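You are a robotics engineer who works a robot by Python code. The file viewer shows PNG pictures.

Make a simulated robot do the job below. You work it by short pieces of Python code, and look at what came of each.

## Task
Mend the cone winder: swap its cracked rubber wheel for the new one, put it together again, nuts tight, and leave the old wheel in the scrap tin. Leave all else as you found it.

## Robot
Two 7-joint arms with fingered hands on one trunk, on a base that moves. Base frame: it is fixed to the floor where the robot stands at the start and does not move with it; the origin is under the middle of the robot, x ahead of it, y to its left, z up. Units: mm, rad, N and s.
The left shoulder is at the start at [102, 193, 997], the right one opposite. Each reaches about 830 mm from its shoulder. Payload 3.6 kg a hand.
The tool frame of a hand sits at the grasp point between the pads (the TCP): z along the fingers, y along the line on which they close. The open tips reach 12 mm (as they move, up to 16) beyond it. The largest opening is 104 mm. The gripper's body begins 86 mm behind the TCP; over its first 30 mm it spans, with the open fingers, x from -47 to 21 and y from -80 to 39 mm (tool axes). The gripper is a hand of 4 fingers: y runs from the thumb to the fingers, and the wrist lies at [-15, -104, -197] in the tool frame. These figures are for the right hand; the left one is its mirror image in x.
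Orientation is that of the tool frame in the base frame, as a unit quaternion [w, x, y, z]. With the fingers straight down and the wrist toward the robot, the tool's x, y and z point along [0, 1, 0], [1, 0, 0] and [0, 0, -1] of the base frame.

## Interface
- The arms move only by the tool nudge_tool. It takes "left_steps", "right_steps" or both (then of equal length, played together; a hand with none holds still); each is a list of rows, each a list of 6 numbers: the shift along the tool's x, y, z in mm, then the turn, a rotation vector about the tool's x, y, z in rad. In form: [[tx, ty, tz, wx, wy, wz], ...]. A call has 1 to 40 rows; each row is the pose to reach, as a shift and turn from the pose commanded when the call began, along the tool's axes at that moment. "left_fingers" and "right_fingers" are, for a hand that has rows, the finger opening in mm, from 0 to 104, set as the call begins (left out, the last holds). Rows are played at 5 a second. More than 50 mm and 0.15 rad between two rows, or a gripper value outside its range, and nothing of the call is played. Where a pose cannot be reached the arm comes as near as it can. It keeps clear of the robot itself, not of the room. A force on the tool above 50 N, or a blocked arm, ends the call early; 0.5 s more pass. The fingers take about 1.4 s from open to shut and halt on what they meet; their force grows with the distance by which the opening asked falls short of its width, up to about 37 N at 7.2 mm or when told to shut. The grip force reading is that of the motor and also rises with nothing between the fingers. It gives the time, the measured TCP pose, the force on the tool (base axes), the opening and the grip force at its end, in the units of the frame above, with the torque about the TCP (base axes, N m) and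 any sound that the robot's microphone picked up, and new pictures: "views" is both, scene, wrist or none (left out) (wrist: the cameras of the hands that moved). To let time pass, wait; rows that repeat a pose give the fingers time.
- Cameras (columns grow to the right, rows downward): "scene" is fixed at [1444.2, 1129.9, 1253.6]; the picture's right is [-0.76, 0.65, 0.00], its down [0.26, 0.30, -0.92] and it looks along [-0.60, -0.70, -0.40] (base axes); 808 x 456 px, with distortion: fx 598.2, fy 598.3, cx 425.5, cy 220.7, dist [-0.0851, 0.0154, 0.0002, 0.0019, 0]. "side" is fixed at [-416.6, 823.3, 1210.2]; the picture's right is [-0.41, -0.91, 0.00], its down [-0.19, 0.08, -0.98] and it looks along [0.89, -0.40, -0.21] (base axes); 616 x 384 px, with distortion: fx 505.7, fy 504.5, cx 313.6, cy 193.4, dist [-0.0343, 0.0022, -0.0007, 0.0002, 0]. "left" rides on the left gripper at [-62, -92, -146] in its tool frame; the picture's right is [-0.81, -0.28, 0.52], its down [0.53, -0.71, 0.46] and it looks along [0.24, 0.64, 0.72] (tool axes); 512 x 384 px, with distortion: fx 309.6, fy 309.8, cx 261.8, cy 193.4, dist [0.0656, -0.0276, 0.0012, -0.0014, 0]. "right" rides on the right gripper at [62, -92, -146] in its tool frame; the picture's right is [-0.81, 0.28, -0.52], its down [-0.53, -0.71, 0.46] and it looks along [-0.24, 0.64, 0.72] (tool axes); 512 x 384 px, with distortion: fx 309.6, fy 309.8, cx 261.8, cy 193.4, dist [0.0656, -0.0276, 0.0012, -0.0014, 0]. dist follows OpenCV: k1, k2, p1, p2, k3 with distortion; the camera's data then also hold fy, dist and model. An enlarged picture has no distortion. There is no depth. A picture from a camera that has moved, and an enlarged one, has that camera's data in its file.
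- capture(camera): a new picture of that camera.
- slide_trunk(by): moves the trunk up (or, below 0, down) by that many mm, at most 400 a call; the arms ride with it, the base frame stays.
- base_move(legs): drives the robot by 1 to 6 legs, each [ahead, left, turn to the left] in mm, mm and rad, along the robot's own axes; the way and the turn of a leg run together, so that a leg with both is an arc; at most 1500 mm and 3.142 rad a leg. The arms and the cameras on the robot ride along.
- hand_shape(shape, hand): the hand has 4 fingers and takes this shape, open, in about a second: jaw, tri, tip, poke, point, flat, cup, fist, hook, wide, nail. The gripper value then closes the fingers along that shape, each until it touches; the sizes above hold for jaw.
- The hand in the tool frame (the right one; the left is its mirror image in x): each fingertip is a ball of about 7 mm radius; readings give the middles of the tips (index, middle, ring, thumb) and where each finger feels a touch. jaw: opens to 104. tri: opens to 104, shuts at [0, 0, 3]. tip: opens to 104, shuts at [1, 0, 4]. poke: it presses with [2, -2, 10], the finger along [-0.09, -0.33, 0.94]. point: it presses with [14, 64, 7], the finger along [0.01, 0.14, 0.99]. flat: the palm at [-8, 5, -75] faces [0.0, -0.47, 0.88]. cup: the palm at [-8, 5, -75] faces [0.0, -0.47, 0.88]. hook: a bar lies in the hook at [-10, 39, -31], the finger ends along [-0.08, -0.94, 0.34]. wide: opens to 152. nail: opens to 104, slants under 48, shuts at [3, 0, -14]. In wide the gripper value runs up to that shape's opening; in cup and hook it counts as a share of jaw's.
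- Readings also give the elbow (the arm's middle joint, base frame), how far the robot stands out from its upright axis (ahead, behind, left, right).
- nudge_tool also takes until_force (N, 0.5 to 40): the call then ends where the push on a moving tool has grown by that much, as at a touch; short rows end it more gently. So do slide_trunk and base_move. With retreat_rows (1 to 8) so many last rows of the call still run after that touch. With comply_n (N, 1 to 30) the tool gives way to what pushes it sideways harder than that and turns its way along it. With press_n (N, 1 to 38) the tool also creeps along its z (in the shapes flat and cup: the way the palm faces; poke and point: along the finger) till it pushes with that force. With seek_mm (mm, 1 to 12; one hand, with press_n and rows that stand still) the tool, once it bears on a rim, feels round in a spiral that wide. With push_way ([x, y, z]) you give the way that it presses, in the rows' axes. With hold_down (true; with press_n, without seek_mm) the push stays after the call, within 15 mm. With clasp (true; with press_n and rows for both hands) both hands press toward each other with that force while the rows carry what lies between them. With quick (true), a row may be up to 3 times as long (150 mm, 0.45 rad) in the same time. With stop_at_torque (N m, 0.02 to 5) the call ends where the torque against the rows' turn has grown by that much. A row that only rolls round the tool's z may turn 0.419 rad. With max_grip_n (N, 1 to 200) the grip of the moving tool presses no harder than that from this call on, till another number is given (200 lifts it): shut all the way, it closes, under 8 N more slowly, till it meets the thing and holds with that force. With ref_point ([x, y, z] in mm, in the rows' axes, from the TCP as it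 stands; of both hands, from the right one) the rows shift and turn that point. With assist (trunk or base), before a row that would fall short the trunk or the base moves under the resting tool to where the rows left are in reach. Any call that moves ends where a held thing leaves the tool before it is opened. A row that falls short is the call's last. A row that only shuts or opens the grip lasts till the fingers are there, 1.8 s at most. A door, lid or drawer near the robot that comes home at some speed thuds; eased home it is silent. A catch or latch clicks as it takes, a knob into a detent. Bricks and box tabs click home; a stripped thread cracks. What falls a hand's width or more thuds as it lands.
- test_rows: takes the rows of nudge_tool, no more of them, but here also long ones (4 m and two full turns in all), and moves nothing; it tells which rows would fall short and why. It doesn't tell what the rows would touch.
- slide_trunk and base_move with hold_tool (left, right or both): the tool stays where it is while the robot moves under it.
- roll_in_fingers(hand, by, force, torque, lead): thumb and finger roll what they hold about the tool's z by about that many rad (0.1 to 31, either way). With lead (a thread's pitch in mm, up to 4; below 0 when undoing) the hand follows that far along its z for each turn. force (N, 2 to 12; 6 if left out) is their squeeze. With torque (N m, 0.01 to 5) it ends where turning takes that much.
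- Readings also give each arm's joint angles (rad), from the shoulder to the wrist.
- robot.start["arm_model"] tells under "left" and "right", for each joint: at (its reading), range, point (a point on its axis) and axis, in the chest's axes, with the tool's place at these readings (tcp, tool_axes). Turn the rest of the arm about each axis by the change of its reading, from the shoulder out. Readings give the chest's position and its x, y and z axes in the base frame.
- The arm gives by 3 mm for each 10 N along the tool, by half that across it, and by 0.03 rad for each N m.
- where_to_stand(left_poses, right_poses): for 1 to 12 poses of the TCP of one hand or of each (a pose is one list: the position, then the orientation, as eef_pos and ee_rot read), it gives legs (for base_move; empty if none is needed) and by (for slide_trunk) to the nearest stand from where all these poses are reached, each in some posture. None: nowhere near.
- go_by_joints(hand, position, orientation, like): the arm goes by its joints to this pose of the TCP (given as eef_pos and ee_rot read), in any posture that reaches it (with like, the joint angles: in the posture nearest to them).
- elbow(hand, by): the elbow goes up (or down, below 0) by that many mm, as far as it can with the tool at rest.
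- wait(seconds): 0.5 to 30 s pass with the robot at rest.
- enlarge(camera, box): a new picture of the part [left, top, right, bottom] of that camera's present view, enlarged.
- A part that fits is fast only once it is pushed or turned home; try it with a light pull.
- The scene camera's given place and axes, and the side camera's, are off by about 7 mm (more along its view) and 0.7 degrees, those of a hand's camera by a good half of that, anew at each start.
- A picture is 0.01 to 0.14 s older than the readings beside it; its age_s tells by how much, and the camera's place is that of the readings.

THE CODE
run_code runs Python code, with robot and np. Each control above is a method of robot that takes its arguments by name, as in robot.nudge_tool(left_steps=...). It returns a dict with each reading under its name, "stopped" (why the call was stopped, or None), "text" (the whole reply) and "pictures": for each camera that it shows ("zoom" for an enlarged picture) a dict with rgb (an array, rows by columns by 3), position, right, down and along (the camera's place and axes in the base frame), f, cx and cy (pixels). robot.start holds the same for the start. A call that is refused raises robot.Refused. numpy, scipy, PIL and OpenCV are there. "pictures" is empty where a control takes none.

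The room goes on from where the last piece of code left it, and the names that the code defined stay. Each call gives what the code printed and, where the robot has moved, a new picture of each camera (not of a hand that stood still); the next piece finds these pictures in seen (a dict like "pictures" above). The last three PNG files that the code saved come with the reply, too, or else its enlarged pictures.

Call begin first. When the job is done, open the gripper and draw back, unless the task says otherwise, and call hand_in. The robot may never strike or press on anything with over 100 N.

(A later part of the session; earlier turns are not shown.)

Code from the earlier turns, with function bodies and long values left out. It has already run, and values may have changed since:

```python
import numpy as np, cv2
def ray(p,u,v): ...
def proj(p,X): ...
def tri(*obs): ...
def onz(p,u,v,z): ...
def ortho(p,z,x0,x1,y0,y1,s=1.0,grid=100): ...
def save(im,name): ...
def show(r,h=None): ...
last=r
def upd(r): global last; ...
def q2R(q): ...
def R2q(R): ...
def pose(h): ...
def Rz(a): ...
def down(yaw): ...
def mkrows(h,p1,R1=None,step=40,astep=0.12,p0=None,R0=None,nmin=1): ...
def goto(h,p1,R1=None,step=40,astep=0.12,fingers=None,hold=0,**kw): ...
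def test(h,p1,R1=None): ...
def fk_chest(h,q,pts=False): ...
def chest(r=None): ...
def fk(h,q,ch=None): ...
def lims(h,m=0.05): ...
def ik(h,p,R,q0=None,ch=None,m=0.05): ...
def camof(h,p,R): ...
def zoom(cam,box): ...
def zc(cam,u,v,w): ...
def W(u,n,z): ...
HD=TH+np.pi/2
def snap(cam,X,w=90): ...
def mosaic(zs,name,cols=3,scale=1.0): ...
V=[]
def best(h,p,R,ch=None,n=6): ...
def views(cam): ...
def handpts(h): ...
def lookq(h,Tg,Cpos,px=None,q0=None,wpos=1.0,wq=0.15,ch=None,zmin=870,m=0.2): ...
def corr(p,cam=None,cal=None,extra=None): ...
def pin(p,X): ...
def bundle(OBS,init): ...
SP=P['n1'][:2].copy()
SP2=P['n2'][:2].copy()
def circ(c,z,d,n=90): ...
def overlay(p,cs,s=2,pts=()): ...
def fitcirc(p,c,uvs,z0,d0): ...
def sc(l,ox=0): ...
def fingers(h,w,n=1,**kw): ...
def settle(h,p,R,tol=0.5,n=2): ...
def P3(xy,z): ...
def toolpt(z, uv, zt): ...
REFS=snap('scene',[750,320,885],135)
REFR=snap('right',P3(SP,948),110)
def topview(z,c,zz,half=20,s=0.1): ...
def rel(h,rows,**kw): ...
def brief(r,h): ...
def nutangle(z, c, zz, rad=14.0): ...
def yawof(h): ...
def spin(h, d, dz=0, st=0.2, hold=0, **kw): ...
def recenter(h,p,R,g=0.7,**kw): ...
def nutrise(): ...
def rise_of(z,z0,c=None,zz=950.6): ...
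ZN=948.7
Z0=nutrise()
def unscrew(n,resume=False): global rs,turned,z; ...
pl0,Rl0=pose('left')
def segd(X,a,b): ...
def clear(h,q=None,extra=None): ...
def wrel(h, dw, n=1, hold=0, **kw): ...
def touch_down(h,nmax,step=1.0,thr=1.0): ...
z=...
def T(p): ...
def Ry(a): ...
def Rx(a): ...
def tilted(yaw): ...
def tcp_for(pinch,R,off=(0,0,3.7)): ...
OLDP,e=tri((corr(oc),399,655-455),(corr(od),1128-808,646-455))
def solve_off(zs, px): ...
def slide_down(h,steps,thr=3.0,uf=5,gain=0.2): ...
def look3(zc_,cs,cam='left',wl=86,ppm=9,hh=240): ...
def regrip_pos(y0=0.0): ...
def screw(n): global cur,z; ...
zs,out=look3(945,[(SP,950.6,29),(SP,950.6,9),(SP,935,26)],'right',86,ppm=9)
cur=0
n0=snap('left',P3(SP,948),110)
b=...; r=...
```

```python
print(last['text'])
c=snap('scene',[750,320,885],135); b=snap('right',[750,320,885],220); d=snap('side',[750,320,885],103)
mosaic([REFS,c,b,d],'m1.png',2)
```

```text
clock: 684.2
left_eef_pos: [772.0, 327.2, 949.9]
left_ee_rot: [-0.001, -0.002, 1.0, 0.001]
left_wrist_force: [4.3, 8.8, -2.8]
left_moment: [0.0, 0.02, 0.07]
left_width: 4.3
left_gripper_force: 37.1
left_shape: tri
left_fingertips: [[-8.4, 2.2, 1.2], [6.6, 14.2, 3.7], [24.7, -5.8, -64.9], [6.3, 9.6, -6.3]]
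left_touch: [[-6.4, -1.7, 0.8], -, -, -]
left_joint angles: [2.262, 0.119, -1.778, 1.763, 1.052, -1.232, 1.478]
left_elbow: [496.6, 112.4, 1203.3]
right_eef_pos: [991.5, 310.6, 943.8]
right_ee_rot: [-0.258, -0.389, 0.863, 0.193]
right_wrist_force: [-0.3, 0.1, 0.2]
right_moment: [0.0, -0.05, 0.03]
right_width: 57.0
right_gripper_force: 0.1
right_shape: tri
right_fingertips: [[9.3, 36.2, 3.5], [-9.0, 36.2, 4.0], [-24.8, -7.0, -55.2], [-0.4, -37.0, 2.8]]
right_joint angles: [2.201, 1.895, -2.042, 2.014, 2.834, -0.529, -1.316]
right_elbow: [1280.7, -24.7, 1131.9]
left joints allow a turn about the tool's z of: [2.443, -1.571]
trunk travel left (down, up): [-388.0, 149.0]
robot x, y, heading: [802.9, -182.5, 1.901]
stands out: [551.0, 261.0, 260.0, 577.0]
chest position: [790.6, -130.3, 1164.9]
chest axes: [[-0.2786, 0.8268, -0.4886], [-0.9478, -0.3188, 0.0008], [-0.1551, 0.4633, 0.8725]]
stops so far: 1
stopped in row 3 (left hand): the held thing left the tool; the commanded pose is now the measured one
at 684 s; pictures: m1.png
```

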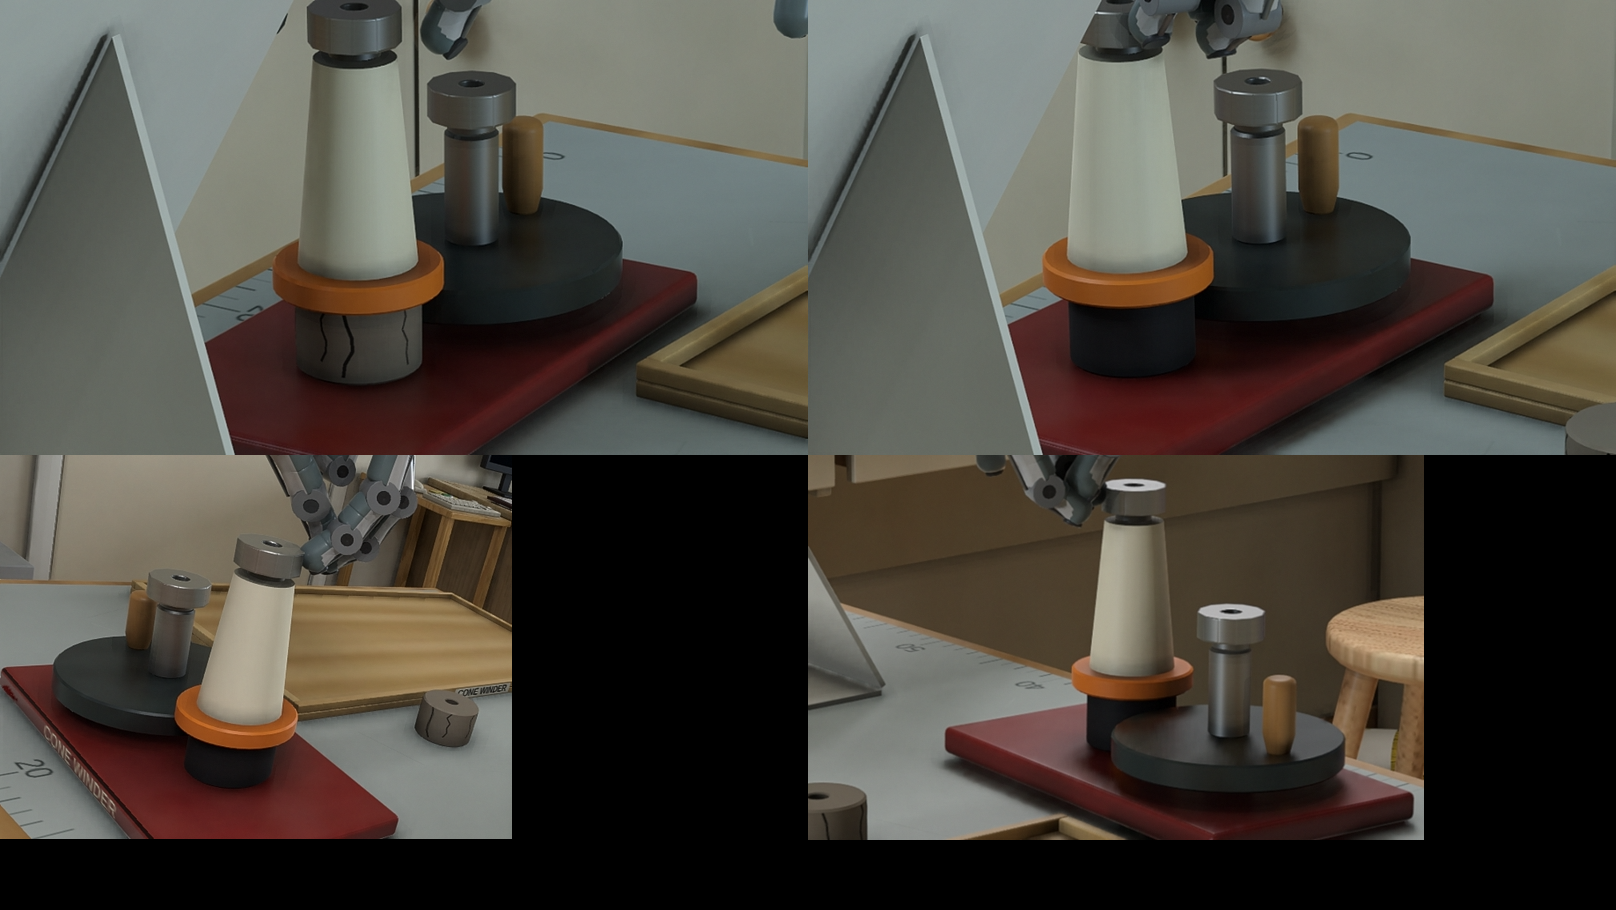

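```python
for i in range(4):
    r=wrel('left',[1.3,2.7,0],n=6,hold=3); brief(r,'left'); print(r['left_touch'],r['left_fingertips'])
r=wrel('left',[0,0,35],n=7,until_force=4); brief(r,'left')
r=fingers('left',44); brief(r,'left')
X1=P3(SP+[3,-8],950.6); X2=P3(SP2+[1,-4],907.4)
c=snap('scene',[750,320,895],135); b=snap('right',X1,86); b2=snap('right',X2,86); d=snap('side',[750,320,895],103); a=snap('left',X1,100)
mosaic([c,d],'m1.png',2); mosaic([b,b2,a],'m2.png',3)
```

```text
stop: None | [772.8, 328.8, 950.9] yaw -0.301 F [4.22, 8.97, -1.99] M [0.02, -0.01, 0.06] w 0.8 g 37.1 
[[-5.6, -3.8, 2.8], None, None, None] [[-7.5, 0.0, 1.5], [9.1, 15.4, 6.3], [24.7, -5.8, -64.9], [4.0, 16.9, -9.0]]
stop: None | [773.5, 331.0, 950.5] yaw -0.301 F [2.03, 6.42, -1.41] M [0.03, 0.0, 0.05] w 0.7 g 37.3 
[[-4.7, -6.0, 1.4], None, None, None] [[-7.4, -1.5, 1.2], [9.1, 15.4, 6.3], [24.7, -5.8, -64.9], [3.6, 17.8, -10.1]]
stop: None | [773.5, 333.9, 949.2] yaw -0.301 F [1.07, 3.97, -1.1] M [0.04, 0.0, 0.0] w 0.8 g 36.6 
[[-4.5, -7.4, -0.1], None, None, None] [[-6.3, -3.4, -0.1], [9.1, 15.4, 6.3], [24.7, -5.8, -64.9], [3.6, 17.8, -10.1]]
stop: None | [775.4, 334.4, 949.5] yaw -0.301 F [0.68, 2.63, -1.35] M [0.01, 0.01, 0.0] w 1.4 g 37.1 
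[[-3.8, -8.7, -0.2], None, None, None] [[-6.2, -5.0, -1.0], [9.1, 15.4, 6.3], [24.7, -5.8, -64.9], [3.6, 17.8, -10.1]]
stop: None | [776.1, 333.6, 986.1] yaw -0.303 F [0.1, 0.5, -0.3] M [0.0, 0.02, 0.01] w 1.0 g 37.5 
stop: None | [776.0, 333.5, 985.8] yaw -0.303 F [-0.14, -0.21, -0.11] M [-0.02, -0.01, 0.0] w 43.5 g 0.0
at 695 s; pictures: scene, left, side, m1.png, m2.png
```

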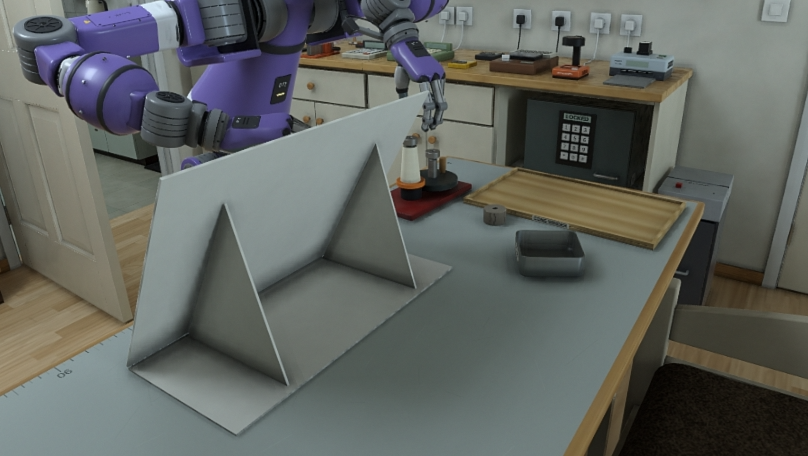

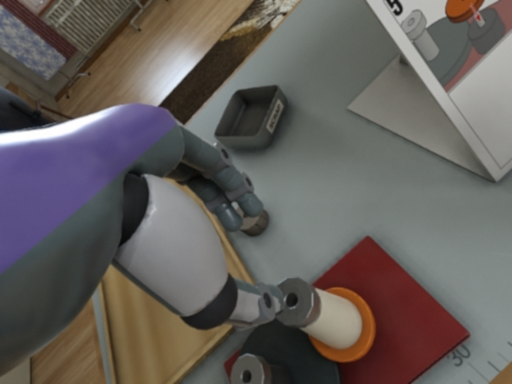

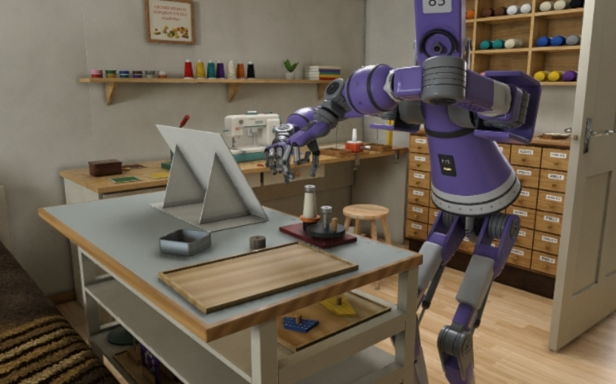

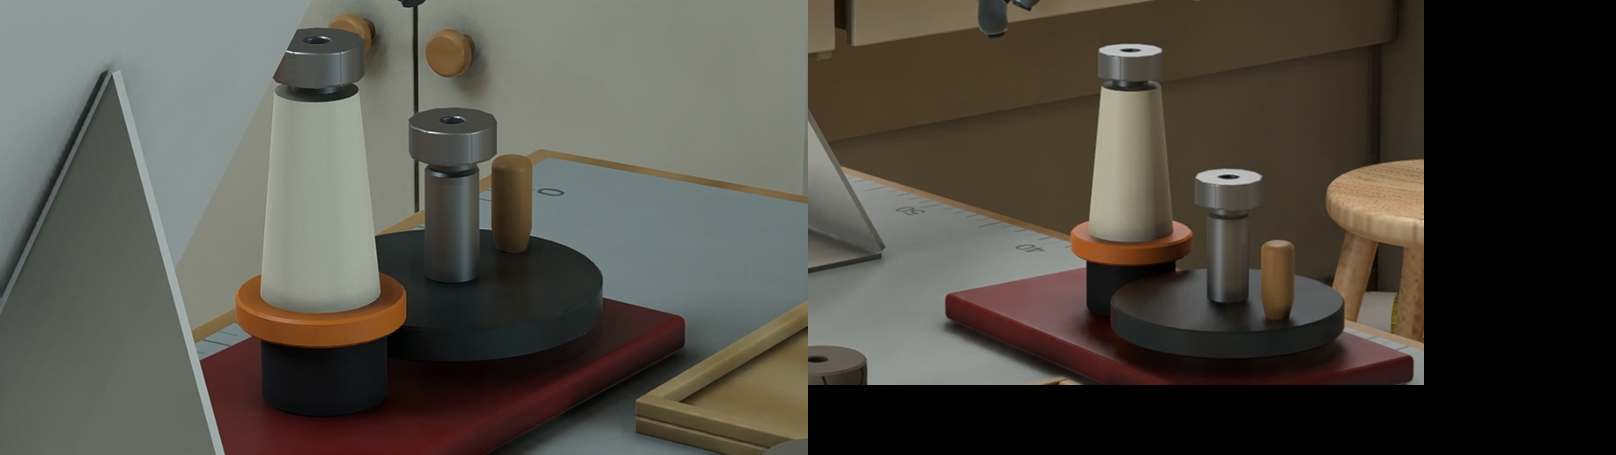

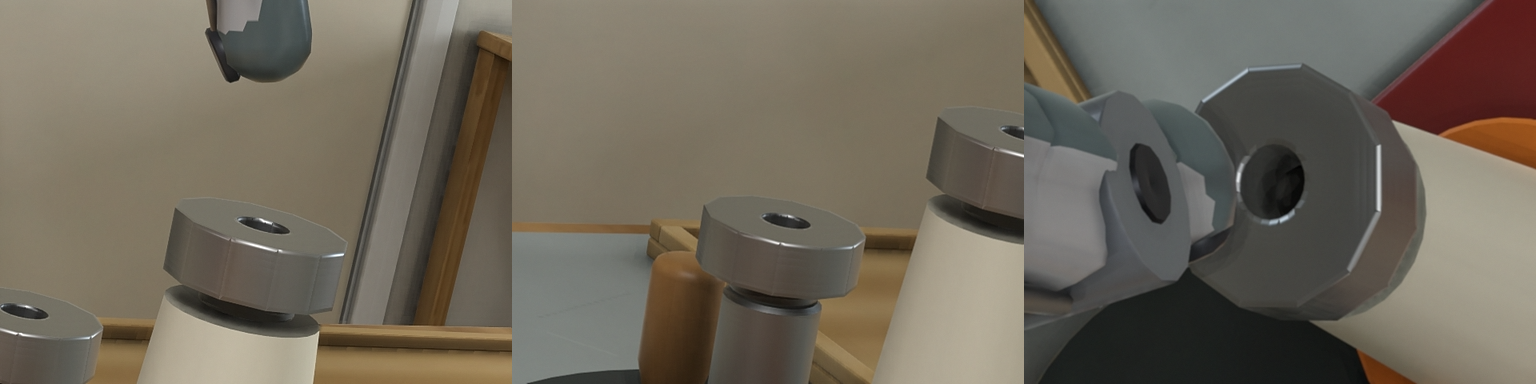

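```python
N1,e1=tri((corr(c),317,40),(corr(d),1130-808,50),(corr(b),264,226),(corr(a),1271-1024,183))
N2,e2=tri((corr(c),452,120),(corr(d),1229-808,176),(corr(b2),786-512,221))
print(N1,e1,N1[:2]-SP,N2,e2,N2[:2]-SP2)
ang=lambda v: np.degrees(np.arctan2(v[1],v[0]))
print('base turned',ang(N1-N2)-ang(SP-SP2),'dist',np.linalg.norm((N1-N2)[:2]))
print('nut angle',nutangle(a,N1,950.6),'originally 3.3; n0',nutangle(n0,SP,950.6))
mosaic([topview(REFR,SP,950.6),topview(a,N1,950.6)],'m1.png',2)
```

```text
[775.2 311.1 950.9] [0.5, 0.5, 1.1, 0.5] [ 6.48204169 -9.11635201] [706.4 295.3 907.9] [0.6, 0.7, 1.0] [ 4.80520894 -3.19285842]
base turned -4.99968326927006 dist 70.59093426212753
nut angle (5.6, 0.64) originally 3.3; n0 (20.2, 0.45)
at 695 s; pictures: m1.png
```

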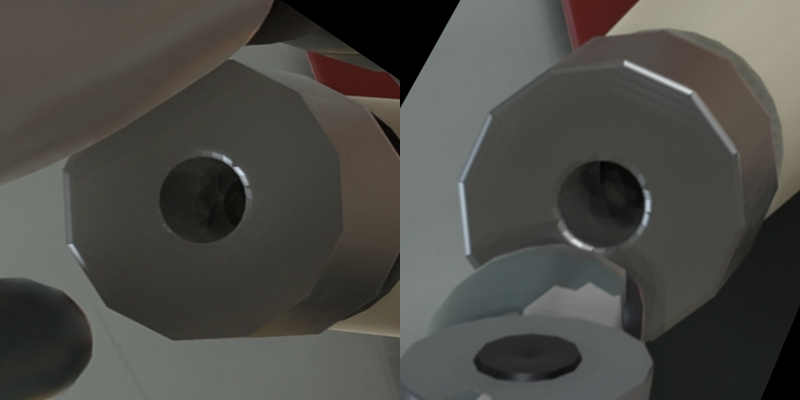

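```python
SP0,SP20=SP.copy(),SP2.copy(); SP=N1[:2].copy(); SP2=N2[:2].copy()
r=goto('left',W(110,110,1010),down(HD-0.6),step=30); brief(r,'left')
r=goto('left',W(30,110,950),Rl0,step=25,astep=0.1); brief(r,'left')
r=goto('right',W(430,10,1020),down(HD+0.2)@Ry(0.2),step=30,fingers=42); brief(r,'right')
RC=down(HD+0.3); offr=RC@np.array([0,-1.0,0])
r=goto('right',P3(SP2,1000)-offr,RC,step=30); r=recenter('right',P3(SP2,1000)-offr,RC,g=0.7); brief(r,'right')
r=goto('right',P3(SP2,935)-offr,RC,step=8,until_force=3); r=recenter('right',P3(SP2,935)-offr,RC,g=0.5); brief(r,'right'); print(clear('right'))
b=snap('right',P3(SP2,907.5),100); a=snap('left',P3(SP2,930),170); d=snap('side',P3(SP2,930),103)
print(nutangle(b,SP2,907.5))
mosaic([overlay(b,[(SP2,907.5,29),(SP2,907.5,9)],1),a,d],'m1.png',3,0.85)
```

```text
stop: None | [582.1, 280.0, 1007.3] yaw -0.596 F [0.2, -0.1, -0.4] M [0.0, 0.03, -0.05] w 43.5 g 0.0 
stop: None | [505.3, 253.2, 952.2] yaw -1.068 F [0.5, 0.6, -1.5] M [0.0, 0.0, -0.04] w 43.5 g 0.1 
stop: None | [915.1, 279.5, 1020.5] yaw 0.200 F [0.6, 0.0, 0.1] M [0.0, 0.02, 0.01] w 42.5 g 0.0 
stop: None | [704.5, 295.4, 999.2] yaw 0.300 F [0.1, -0.6, 0.1] M [0.02, 0.02, 0.01] w 42.8 g 0.1 
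stop: None | [707.0, 298.1, 934.5] yaw 0.302 F [-0.1, 0.5, 0.2] M [-0.03, 0.01, 0.0] w 42.8 g 0.1 
({'board': [192, 187, 229, 340], 'spindle': [240, 136, 59, 177], 'crank': [311, 185, 74, 184]}, 'elbowT', array([ 538.,  -85., 1030.]))
(28.1, 0.69)
at 708 s; pictures: scene, right, left, side, m1.png
```

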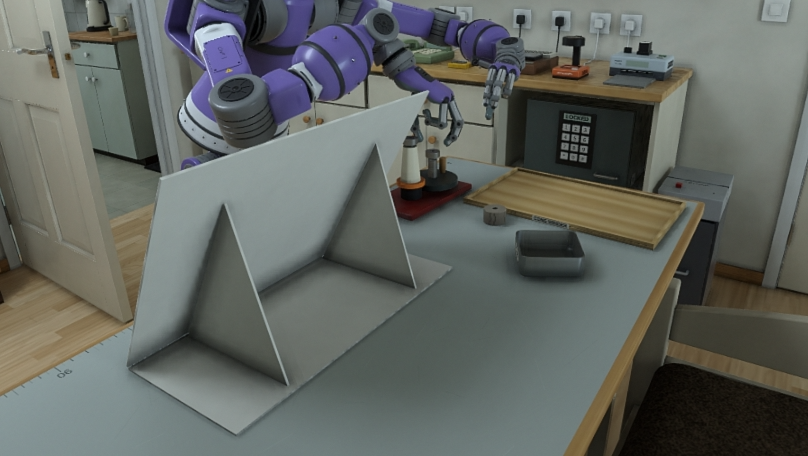

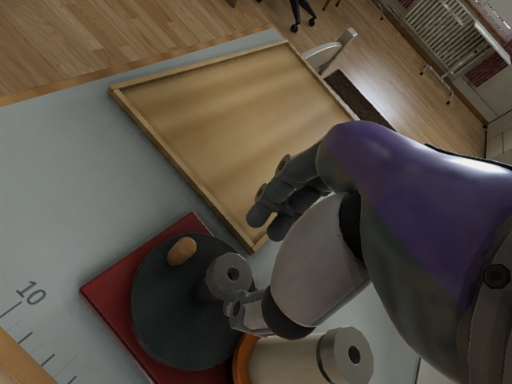

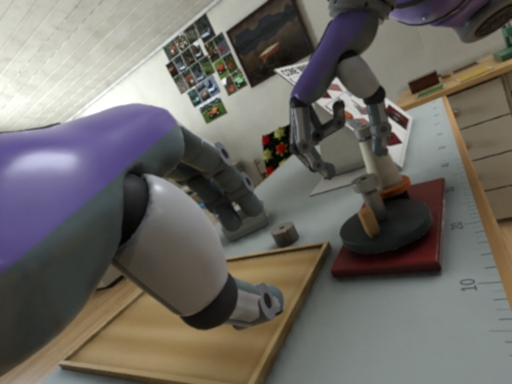

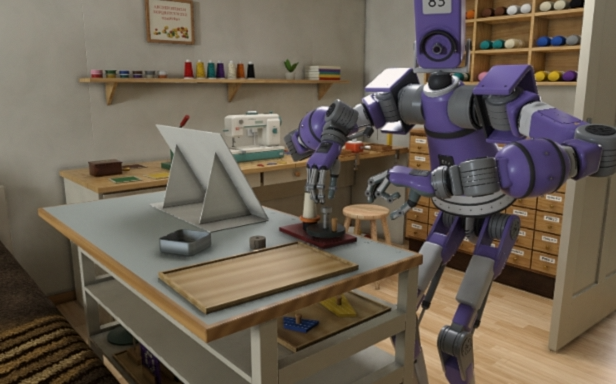

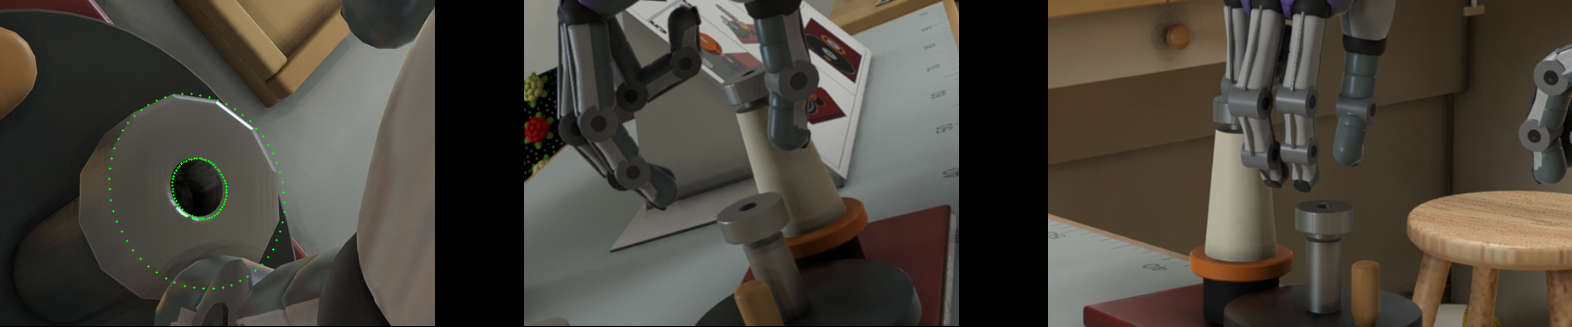

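```python
CR0=b
t=toolpt(b,(232,222),934.7-907.5); print(t)
r=rel('right',[[t[0],t[1]+1.0,z,0,0,0] for z in (0,6,12,18,23,26,28.8,28.8,28.8,28.8)],until_force=3); brief(r,'right')
r=fingers('right',14,n=5,max_grip_n=27); r=upd(robot.wait(seconds=1.5)); brief(r,'right'); print(r['right_fingertips'],r['right_touch'])
for i in range(7):
    r=rel('right',[[0,0,0,0,0,0.02]]+[[0,0,0,0,0,0.04]]*3); brief(r,'right'); print('    ',[r['right_fingertips'][k] for k in (0,1,3)])
    if abs(r['right_moment'][2])>0.24 or r['stopped'] or np.linalg.norm(r['right_mean force'][:2])>5.5: break
b=snap('right',P3(SP2,907.5),110); print(nutangle(b,SP2,907.5))
mosaic([topview(CR0,SP2,907.5),topview(b,SP2,907.5)],'m1.png',2)
```

```text
[ 2.4 -2.3 27.2]
stop: None | [704.2, 296.2, 905.5] yaw 0.302 F [0.11, 0.16, 0.03] M [-0.02, 0.04, 0.0] w 42.8 g 0.0 
stop: None | [705.5, 295.8, 905.1] yaw 0.300 F [2.25, -1.94, 0.21] M [-0.01, 0.01, -0.09] w 18.9 g 23.7 
[[8.0, 14.9, 3.2], [-8.4, 15.4, 3.8], [-26.0, -5.1, -66.2], [-0.1, -20.0, 4.1]] [[6.4, 10.1, 3.3], [-8.5, 12.1, 3.5], None, [0.3, -15.4, 2.7]]
stop: None | [705.5, 296.1, 905.9] yaw 0.261 F [1.53, -2.66, 0.63] M [0.01, 0.01, -0.09] w 18.5 g 23.1 
     [[7.3, 13.7, 2.8], [-8.4, 15.4, 3.8], [-0.7, -20.2, 3.8]]
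stop: None | [705.0, 296.0, 906.0] yaw 0.219 F [3.06, -1.06, 0.0] M [0.05, 0.02, -0.03] w 18.4 g 22.3 
     [[7.3, 13.7, 2.8], [-8.3, 15.7, 4.6], [-1.1, -19.4, 2.7]]
stop: None | [705.1, 296.3, 905.8] yaw 0.182 F [2.32, -2.45, 0.31] M [-0.01, -0.03, -0.01] w 18.5 g 23.8 
     [[7.3, 13.7, 2.8], [-8.8, 15.6, 4.2], [-1.1, -19.4, 2.7]]
stop: None | [705.7, 296.0, 906.0] yaw 0.141 F [1.19, -1.05, 0.17] M [0.05, 0.02, 0.09] w 17.9 g 19.7 
     [[8.5, 13.7, 3.6], [-8.8, 15.6, 4.2], [-0.9, -19.4, 3.6]]
stop: None | [705.6, 295.9, 906.0] yaw 0.108 F [-0.29, -0.28, 0.0] M [0.03, 0.02, 0.22] w 17.9 g 21.9 
     [[8.5, 13.7, 3.6], [-8.8, 15.6, 4.2], [-2.1, -20.2, 2.9]]
stop: None | [705.7, 295.9, 906.0] yaw 0.067 F [0.74, -1.03, -0.01] M [0.0, -0.01, 0.23] w 18.1 g 22.7 
     [[8.5, 13.7, 3.6], [-8.8, 15.6, 4.2], [-1.2, -20.5, 2.9]]
stop: None | [699.8, 297.7, 906.7] yaw 0.016 F [-9.07, 6.79, 0.04] M [0.01, -0.01, -0.05] w 9.0 g 6.2 
     [[8.0, 7.3, 1.9], [-7.7, 9.5, 2.9], [13.3, 2.7, -3.6]]
(10.1, 0.36)
at 722 s; pictures: scene, right, side, m1.png
```

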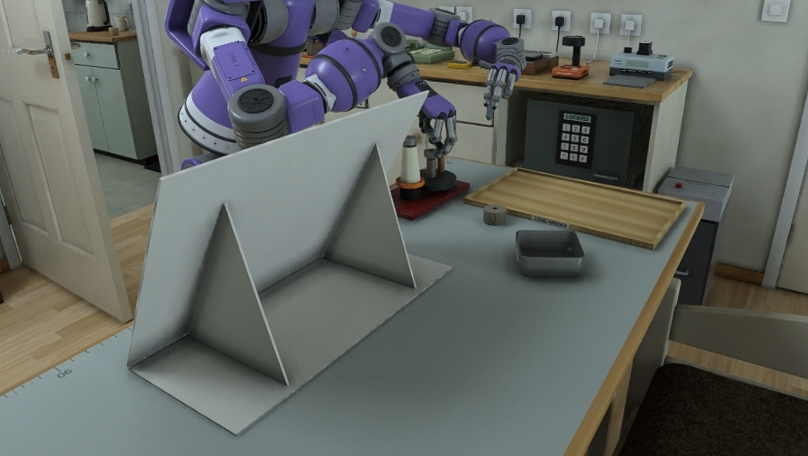

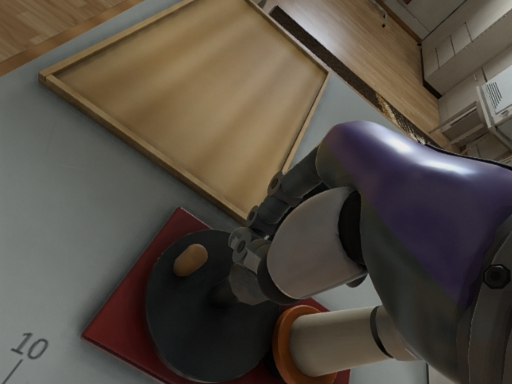

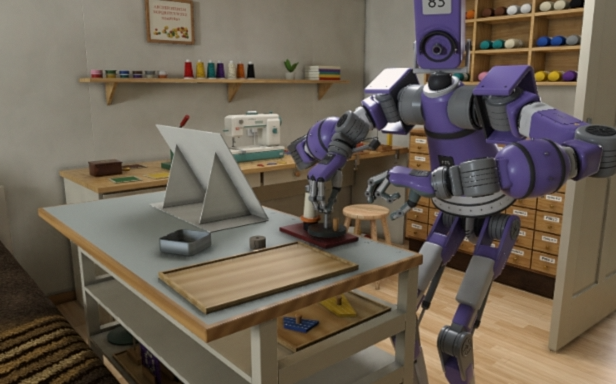

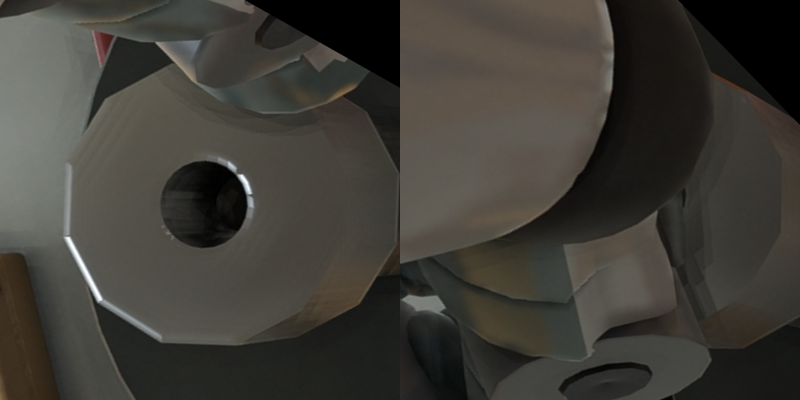

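```python
for i in range(6):
    F=np.array(last['right_mean force']); F[2]=0
    if np.linalg.norm(F)<1: break
    r=wrel('right',F/np.linalg.norm(F)*2.5,n=5,hold=4); brief(r,'right'); print(r['right_touch'],r['right_fingertips'])
r=wrel('right',[0,0,30],n=8,until_force=4); brief(r,'right')
r=wrel('right',[0,0,55],n=5,until_force=4); r=fingers('right',44); brief(r,'right')
c=snap('scene',[750,320,895],135); d=snap('side',[750,320,895],103); b=snap('right',P3(SP2,907.5),86); b1=snap('right',P3(SP,950.6),86)
mosaic([c,d,b,b1],'m1.png',2)
```

```text
stop: None | [697.6, 297.1, 908.5] yaw 0.014 F [-11.9, 5.48, 3.07] M [0.03, 0.03, -0.09] w 6.8 g 0.4 
[None, [-7.9, 3.7, 4.8], None, [6.4, -4.0, 1.9]] [[9.3, 11.3, 3.6], [-7.9, 9.5, 5.0], [-25.1, -7.0, -57.4], [12.1, 0.1, -0.4]]
stop: None | [695.7, 300.2, 909.0] yaw 0.014 F [-10.05, 3.25, 4.5] M [-0.03, 0.0, -0.09] w 6.2 g 0.7 
[None, [-9.8, 3.7, 5.4], None, [3.7, -6.1, 2.6]] [[9.3, 11.3, 3.6], [-8.2, 8.8, 4.9], [-25.1, -7.0, -57.4], [9.9, -1.9, -0.9]]
stop: None | [693.9, 299.8, 909.3] yaw 0.016 F [-8.96, 2.29, 4.39] M [0.01, 0.01, -0.05] w 5.8 g 0.9 
[None, [-9.5, 2.3, 3.9], None, [2.3, -5.7, 1.1]] [[8.5, 9.2, 4.1], [-7.5, 8.5, 3.8], [-25.1, -7.0, -57.4], [8.0, -3.2, 0.3]]
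stop: stopped in row 5 (right hand): the held thing left the tool; the commanded pose is now the measured one | [688.9, 301.2, 911.7] yaw 0.018 F [-12.9, 4.1, 1.6] M [0.02, 0.04, -0.13] w 11.6 g 0.0 
[None, None, None, [-1.9, -12.2, 2.8]] [[8.8, 14.1, 3.8], [-7.9, 14.2, 4.4], [-25.6, -7.1, -55.4], [4.7, -8.8, 2.3]]
Traceback (most recent call last):
  File "code92", line 2, in <module>
    F=np.array(last['right_mean force']); F[2]=0
               ~~~~^^^^^^^^^^^^^^^^^^^^
KeyError: 'right_mean force'
at 729 s; pictures: scene, right, side
```

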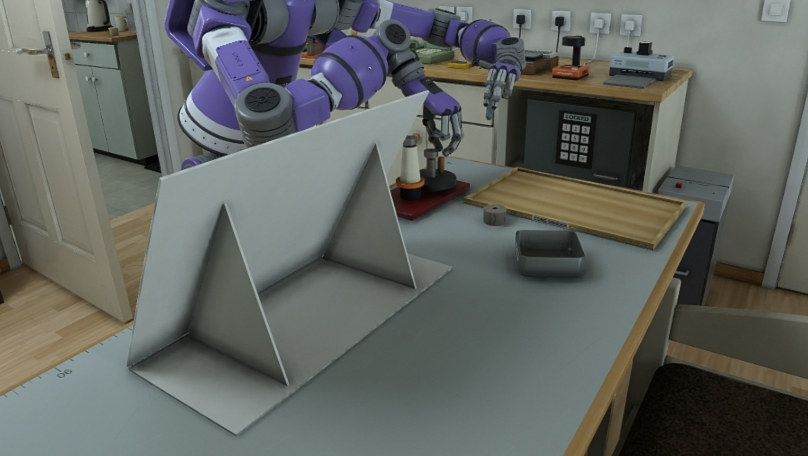

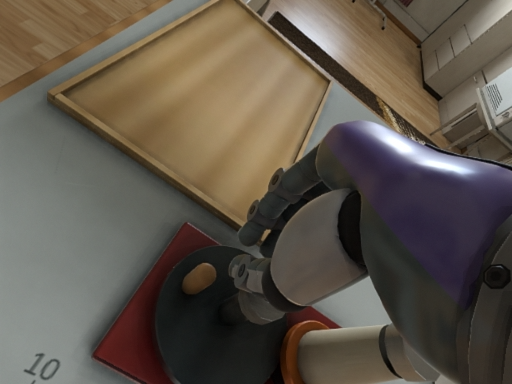

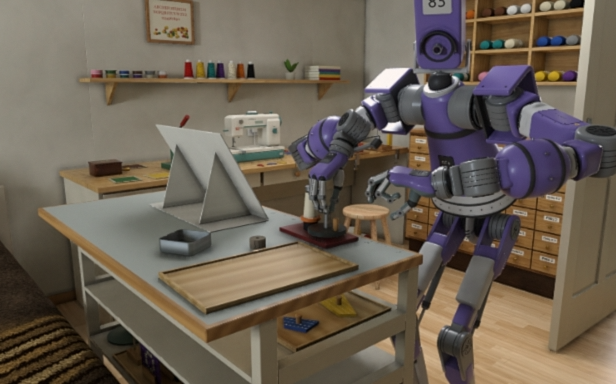

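```python
for i in range(6):
    r=upd(robot.wait(seconds=0.6)); F=np.array(r['right_mean force']); print('F',F,r['right_fingertips'][3],r.get('right_touch')); F[2]=0
    if np.linalg.norm(F)<1: break
    r=wrel('right',F/np.linalg.norm(F)*2.5+[0,0,0.8],n=5,hold=3); brief(r,'right')
a=snap('left',P3(SP2,915),130); d=snap('side',[750,320,895],103)
mosaic([a,d],'m1.png',2)
```

```text
F [-14.41   4.28   1.75] [2.2, -17.6, 2.8] [None, None, None, [-4.0, -20.7, 2.8]]
stop: None | [685.1, 300.0, 911.4] yaw 0.014 F [-13.2, -2.48, 1.35] M [-0.05, 0.05, -0.27] w 14.0 g 0.0 
F [-11.96  -3.87   0.86] [-0.7, -17.3, 2.5] [None, None, None, [-7.4, -19.5, 5.3]]
stop: None | [686.0, 297.4, 910.2] yaw 0.014 F [-6.21, -3.91, 0.45] M [-0.08, 0.02, -0.16] w 12.8 g 0.0 
F [-5.18 -4.17  0.72] [-0.3, -17.1, 2.9] [None, None, None, [-6.0, -16.0, 7.3]]
stop: None | [685.5, 296.7, 911.4] yaw 0.016 F [-1.93, -2.47, -0.38] M [0.01, -0.01, -0.06] w 12.6 g 0.0 
F [-2.01 -1.55 -0.27] [0.2, -14.9, 2.3] [None, None, None, [-5.1, -14.6, 6.6]]
stop: None | [685.6, 297.5, 911.3] yaw 0.018 F [-0.25, 0.03, -0.1] M [0.0, -0.01, 0.01] w 14.9 g 0.1 
F [-0.31 -0.04 -0.07] [-0.2, -14.7, 3.4] None
at 740 s; pictures: scene, right, side, m1.png
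```

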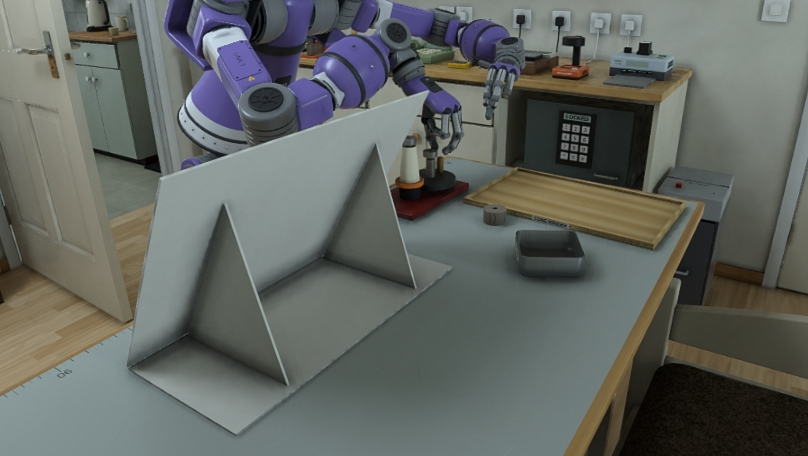

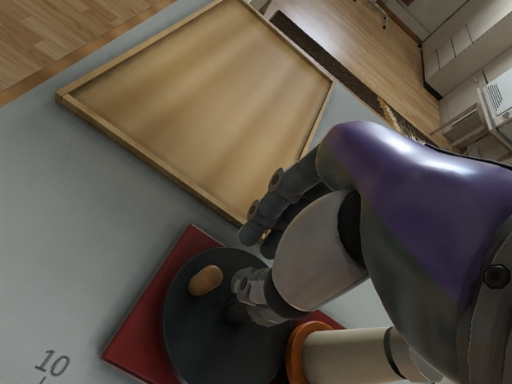

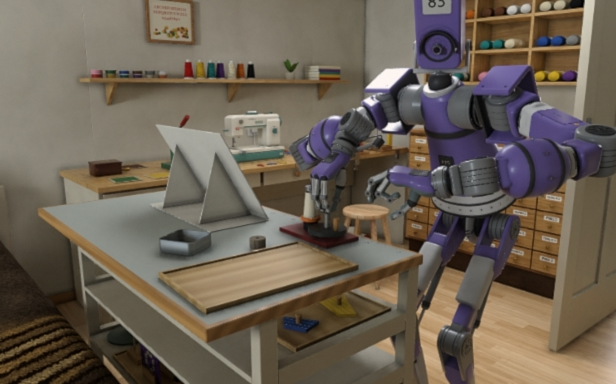

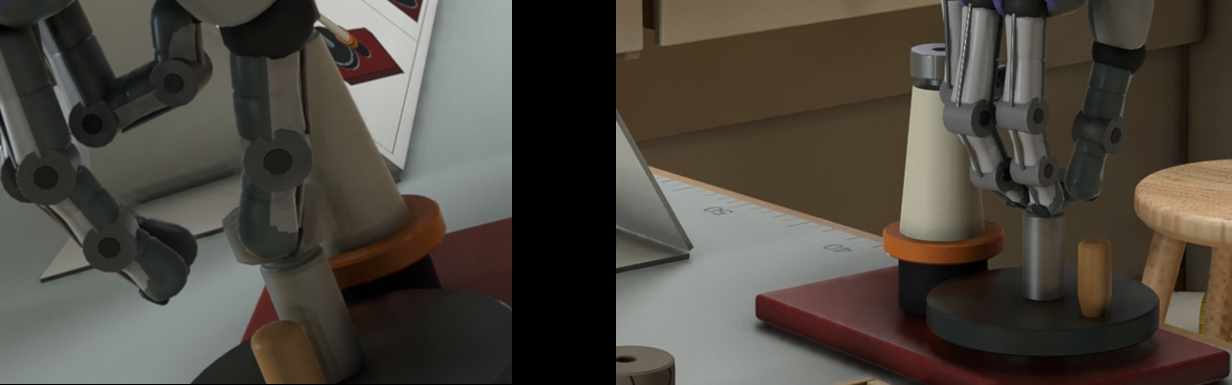

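```python
r=wrel('right',[-2,0,0],n=1); r=wrel('right',[0,0,30],n=8,until_force=4); brief(r,'right')
r=wrel('right',[0,0,65],n=6,until_force=4); r=fingers('right',60); brief(r,'right')
r=goto('right',W(330,50,1020),down(HD),step=25); brief(r,'right')
c=snap('scene',[750,320,895],135); d=snap('side',[750,320,895],103); b=snap('right',P3(SP2,907.5),86); b1=snap('right',P3(SP,950.6),86)
mosaic([c,d,b,b1],'m1.png',2)
```

```text
stop: None | [682.0, 297.6, 941.6] yaw 0.018 F [-0.4, 0.4, -0.5] M [-0.01, -0.02, -0.03] w 12.7 g 0.0 
stop: None | [682.2, 294.8, 1005.2] yaw 0.018 F [0.18, 0.04, 0.04] M [-0.03, 0.02, -0.02] w 58.3 g 0.0 
stop: None | [809.9, 286.5, 1022.8] yaw 0.000 F [0.2, -0.8, 0.0] M [-0.01, -0.03, -0.01] w 58.5 g 0.2
at 749 s; pictures: scene, right, side, m1.png
```

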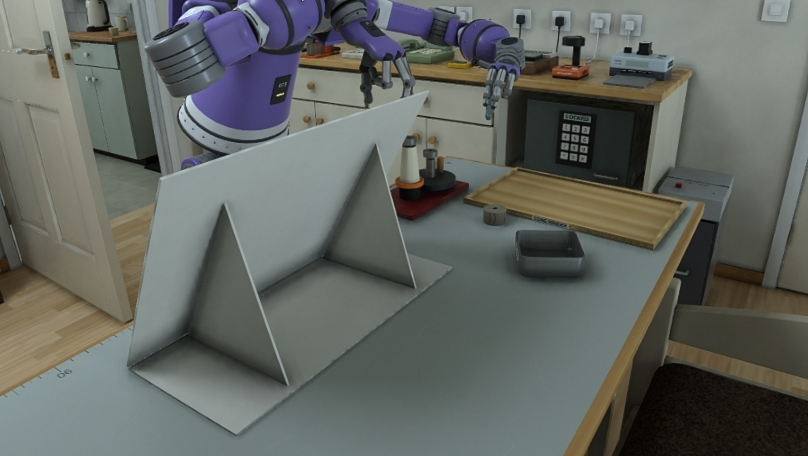

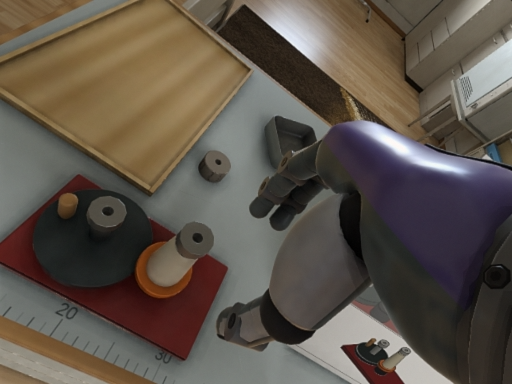

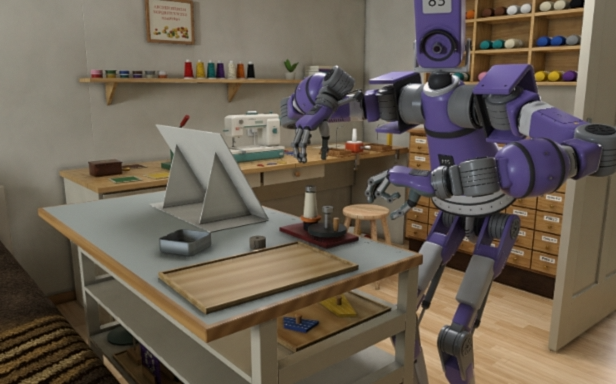

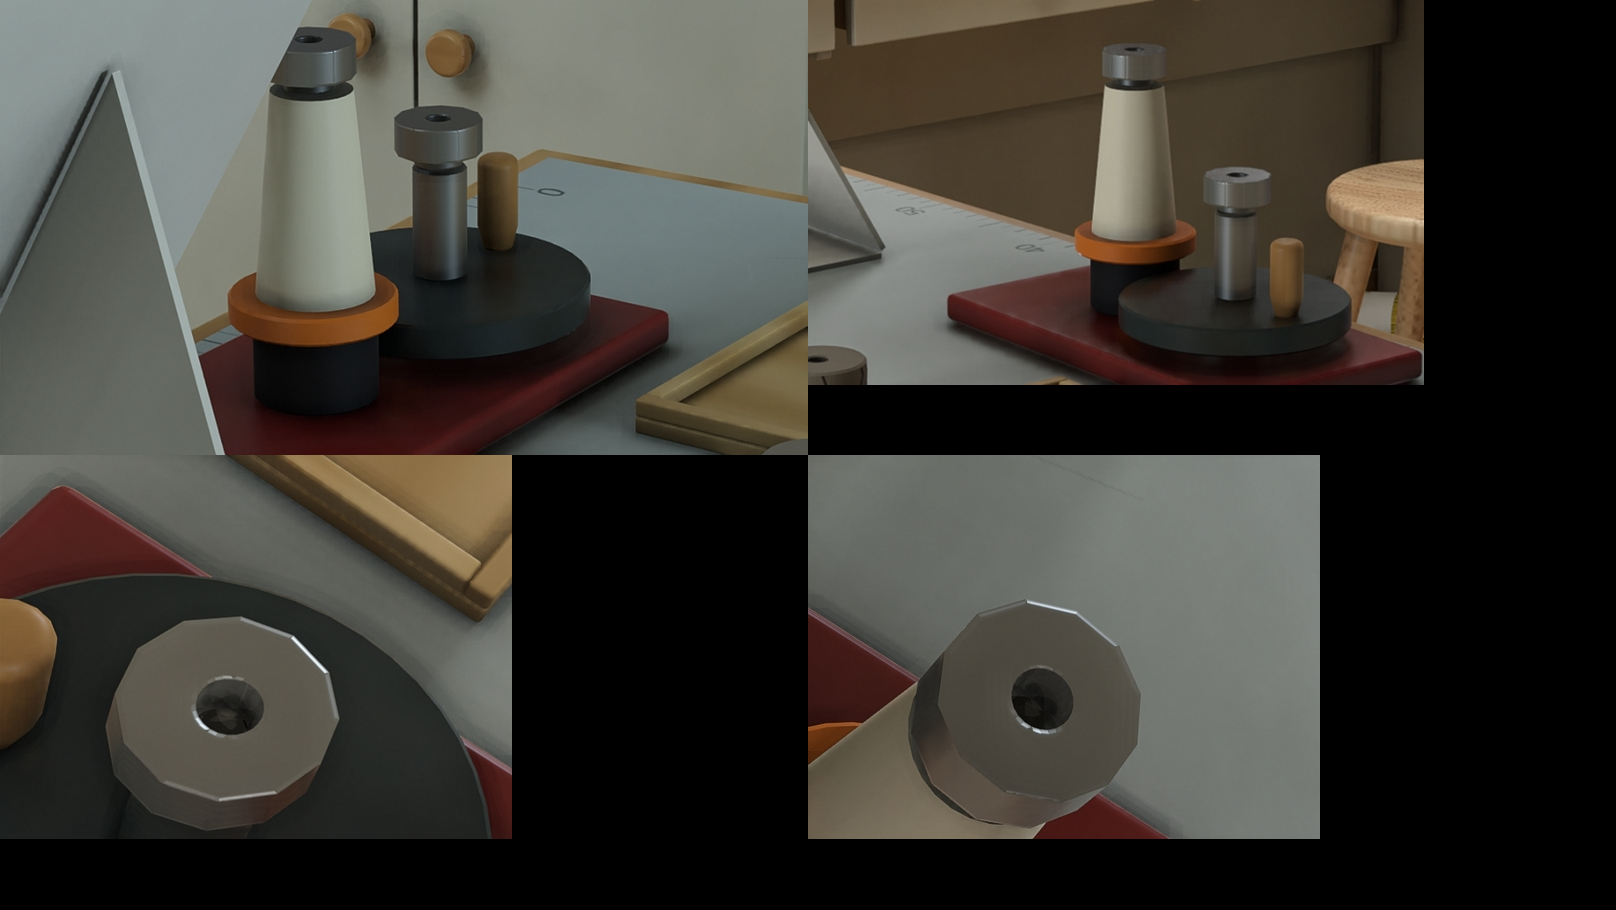

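```python
N1,e1=tri((corr(c),309,39),(corr(d),1134-808,49),(corr(b1),1042-808,699-455))
N2,e2=tri((corr(c),438,118),(corr(d),1237-808,174),(corr(b),228,706-455))
print(N1,e1,N1[:2]-SP0,N2,e2,N2[:2]-SP20)
def plate_angle(z,c):
    # direction of the red plate's long edges from a rectified view
    im=ortho(corr(z),834.5,c[0]-140,c[0]+140,c[1]-140,c[1]+140,0.4,grid=0).astype(np.float32)
    red=((im[...,0]-im[...,1])/(im[...,0]+im[...,1]+20)); g=cv2.GaussianBlur(red,(0,0),2)
    gx=cv2.Sobel(g,cv2.CV_32F,1,0);gy=cv2.Sobel(g,cv2.CV_32F,0,1); m=np.hypot(gx,gy); an=np.arctan2(gy,gx)
    w=(m>0.12)*m; zc_=(w*np.exp(4j*an)).sum(); a0=np.angle(zc_)/4
    dlt=(an-a0+np.pi/4)%(np.pi/2)-np.pi/4; k=(np.abs(dlt)<0.12)*w
    return round(float(-np.degrees(a0+(k*dlt).sum()/k.sum())),2)
rot=ang(N1-N2)-ang(SP0-SP20); print('base turned',rot)
a1=nutangle(b1,N1,950.6); a2=nutangle(b,N2,907.5)
print('nut1',a1,(a1[0]-rot)%30,' nut2',a2,(a2[0]-rot)%30,'nut2 at start',nutangle(V[4][1],SP20,907.4),nutangle(V[0][1],SP20,907.4))
mosaic([topview(V[4][1],SP20,907.4),topview(b,N2,907.5),topview(V[4][0],SP0,950.6),topview(b1,N1,950.6)],'m1.png',4)
```

```text
[776.7 308.2 950.5] [0.1, 0.1, 0.1] [  7.98204169 -12.01635201] [708.3 290.1 907.3] [0.1, 0.1, 0.1] [ 6.70520894 -8.39285842]
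base turned -3.111588496753159
nut1 (7.9, 0.67) 11.01158849675316  nut2 (29.9, 0.76) 3.0115884967531557 nut2 at start (2.9, 0.77) (3.0, 0.79)
at 749 s; pictures: m1.png
```

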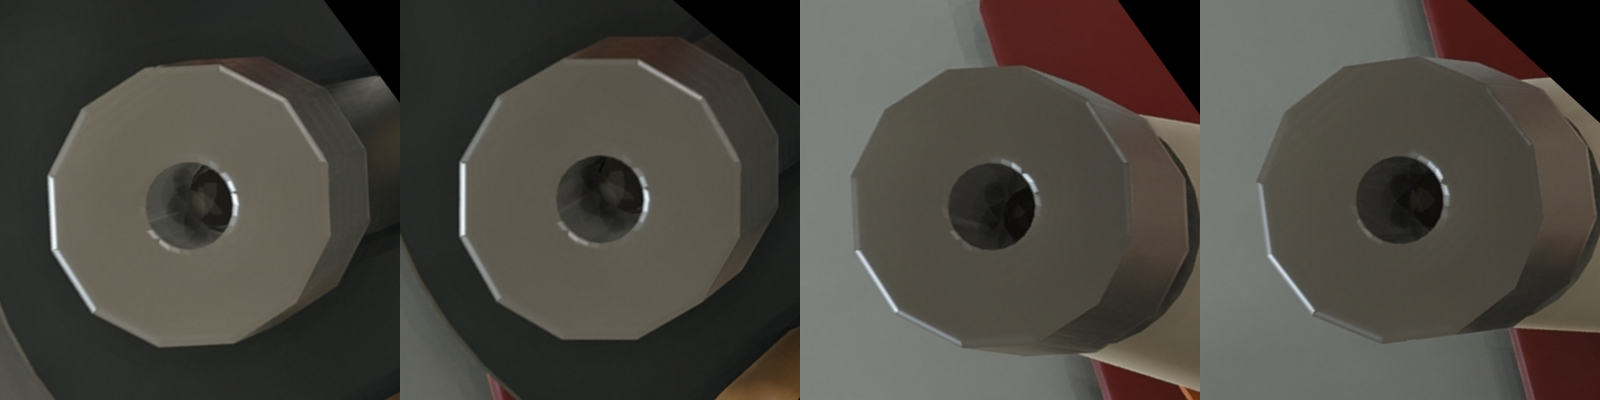

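```python
SP=N1[:2].copy(); SP2=N2[:2].copy()
RO=down(HD-0.25); offo=RO@np.array([0,-1.8,0])
r=goto('left',W(-20,70,1010),Rl0,step=25); brief(r,'left')
q,e,a_=ik('right',P3(OLDP,843)-offo,RO); print(q.round(2),e,clear('right',q))
r=goto('right',P3(OLDP,1020)-offo,RO,step=30,fingers=56)
r=goto('right',P3(OLDP,885)-offo,RO,step=20); r=recenter('right',P3(OLDP,885)-offo,RO,g=0.7); brief(r,'right'); print(clear('right'))
b=snap('right',OLDP,110); save(overlay(b,[(OLDP,845.6,40),(OLDP,845.6,9.6)],1.5),'m1.png')
```

```text
stop: None | [470.4, 196.9, 1008.3] yaw -1.068 F [-0.5, 0.3, -0.5] M [-0.05, 0.01, 0.02] w 43.5 g 0.1 
[ 1.69  0.49 -1.32  1.4   0.62 -1.32  1.21] 0.0007287400669406506 ({'board': [173, 110, 154, 253], 'spindle': [193, 44, 72, 123], 'crank': [265, 97, 103, 110]}, 'elbowT', array([ 494.,  -51., 1050.]))
stop: None | [717.9, 473.7, 886.0] yaw -0.255 F [-0.5, 0.0, -0.2] M [0.01, 0.0, 0.02] w 56.2 g 0.0 
({'board': [174, 119, 154, 255], 'spindle': [198, 77, 98, 141], 'crank': [272, 132, 127, 140]}, 'elbowT', array([ 498.,  -45., 1063.]))
at 754 s; pictures: scene, right, left, side, m1.png
```

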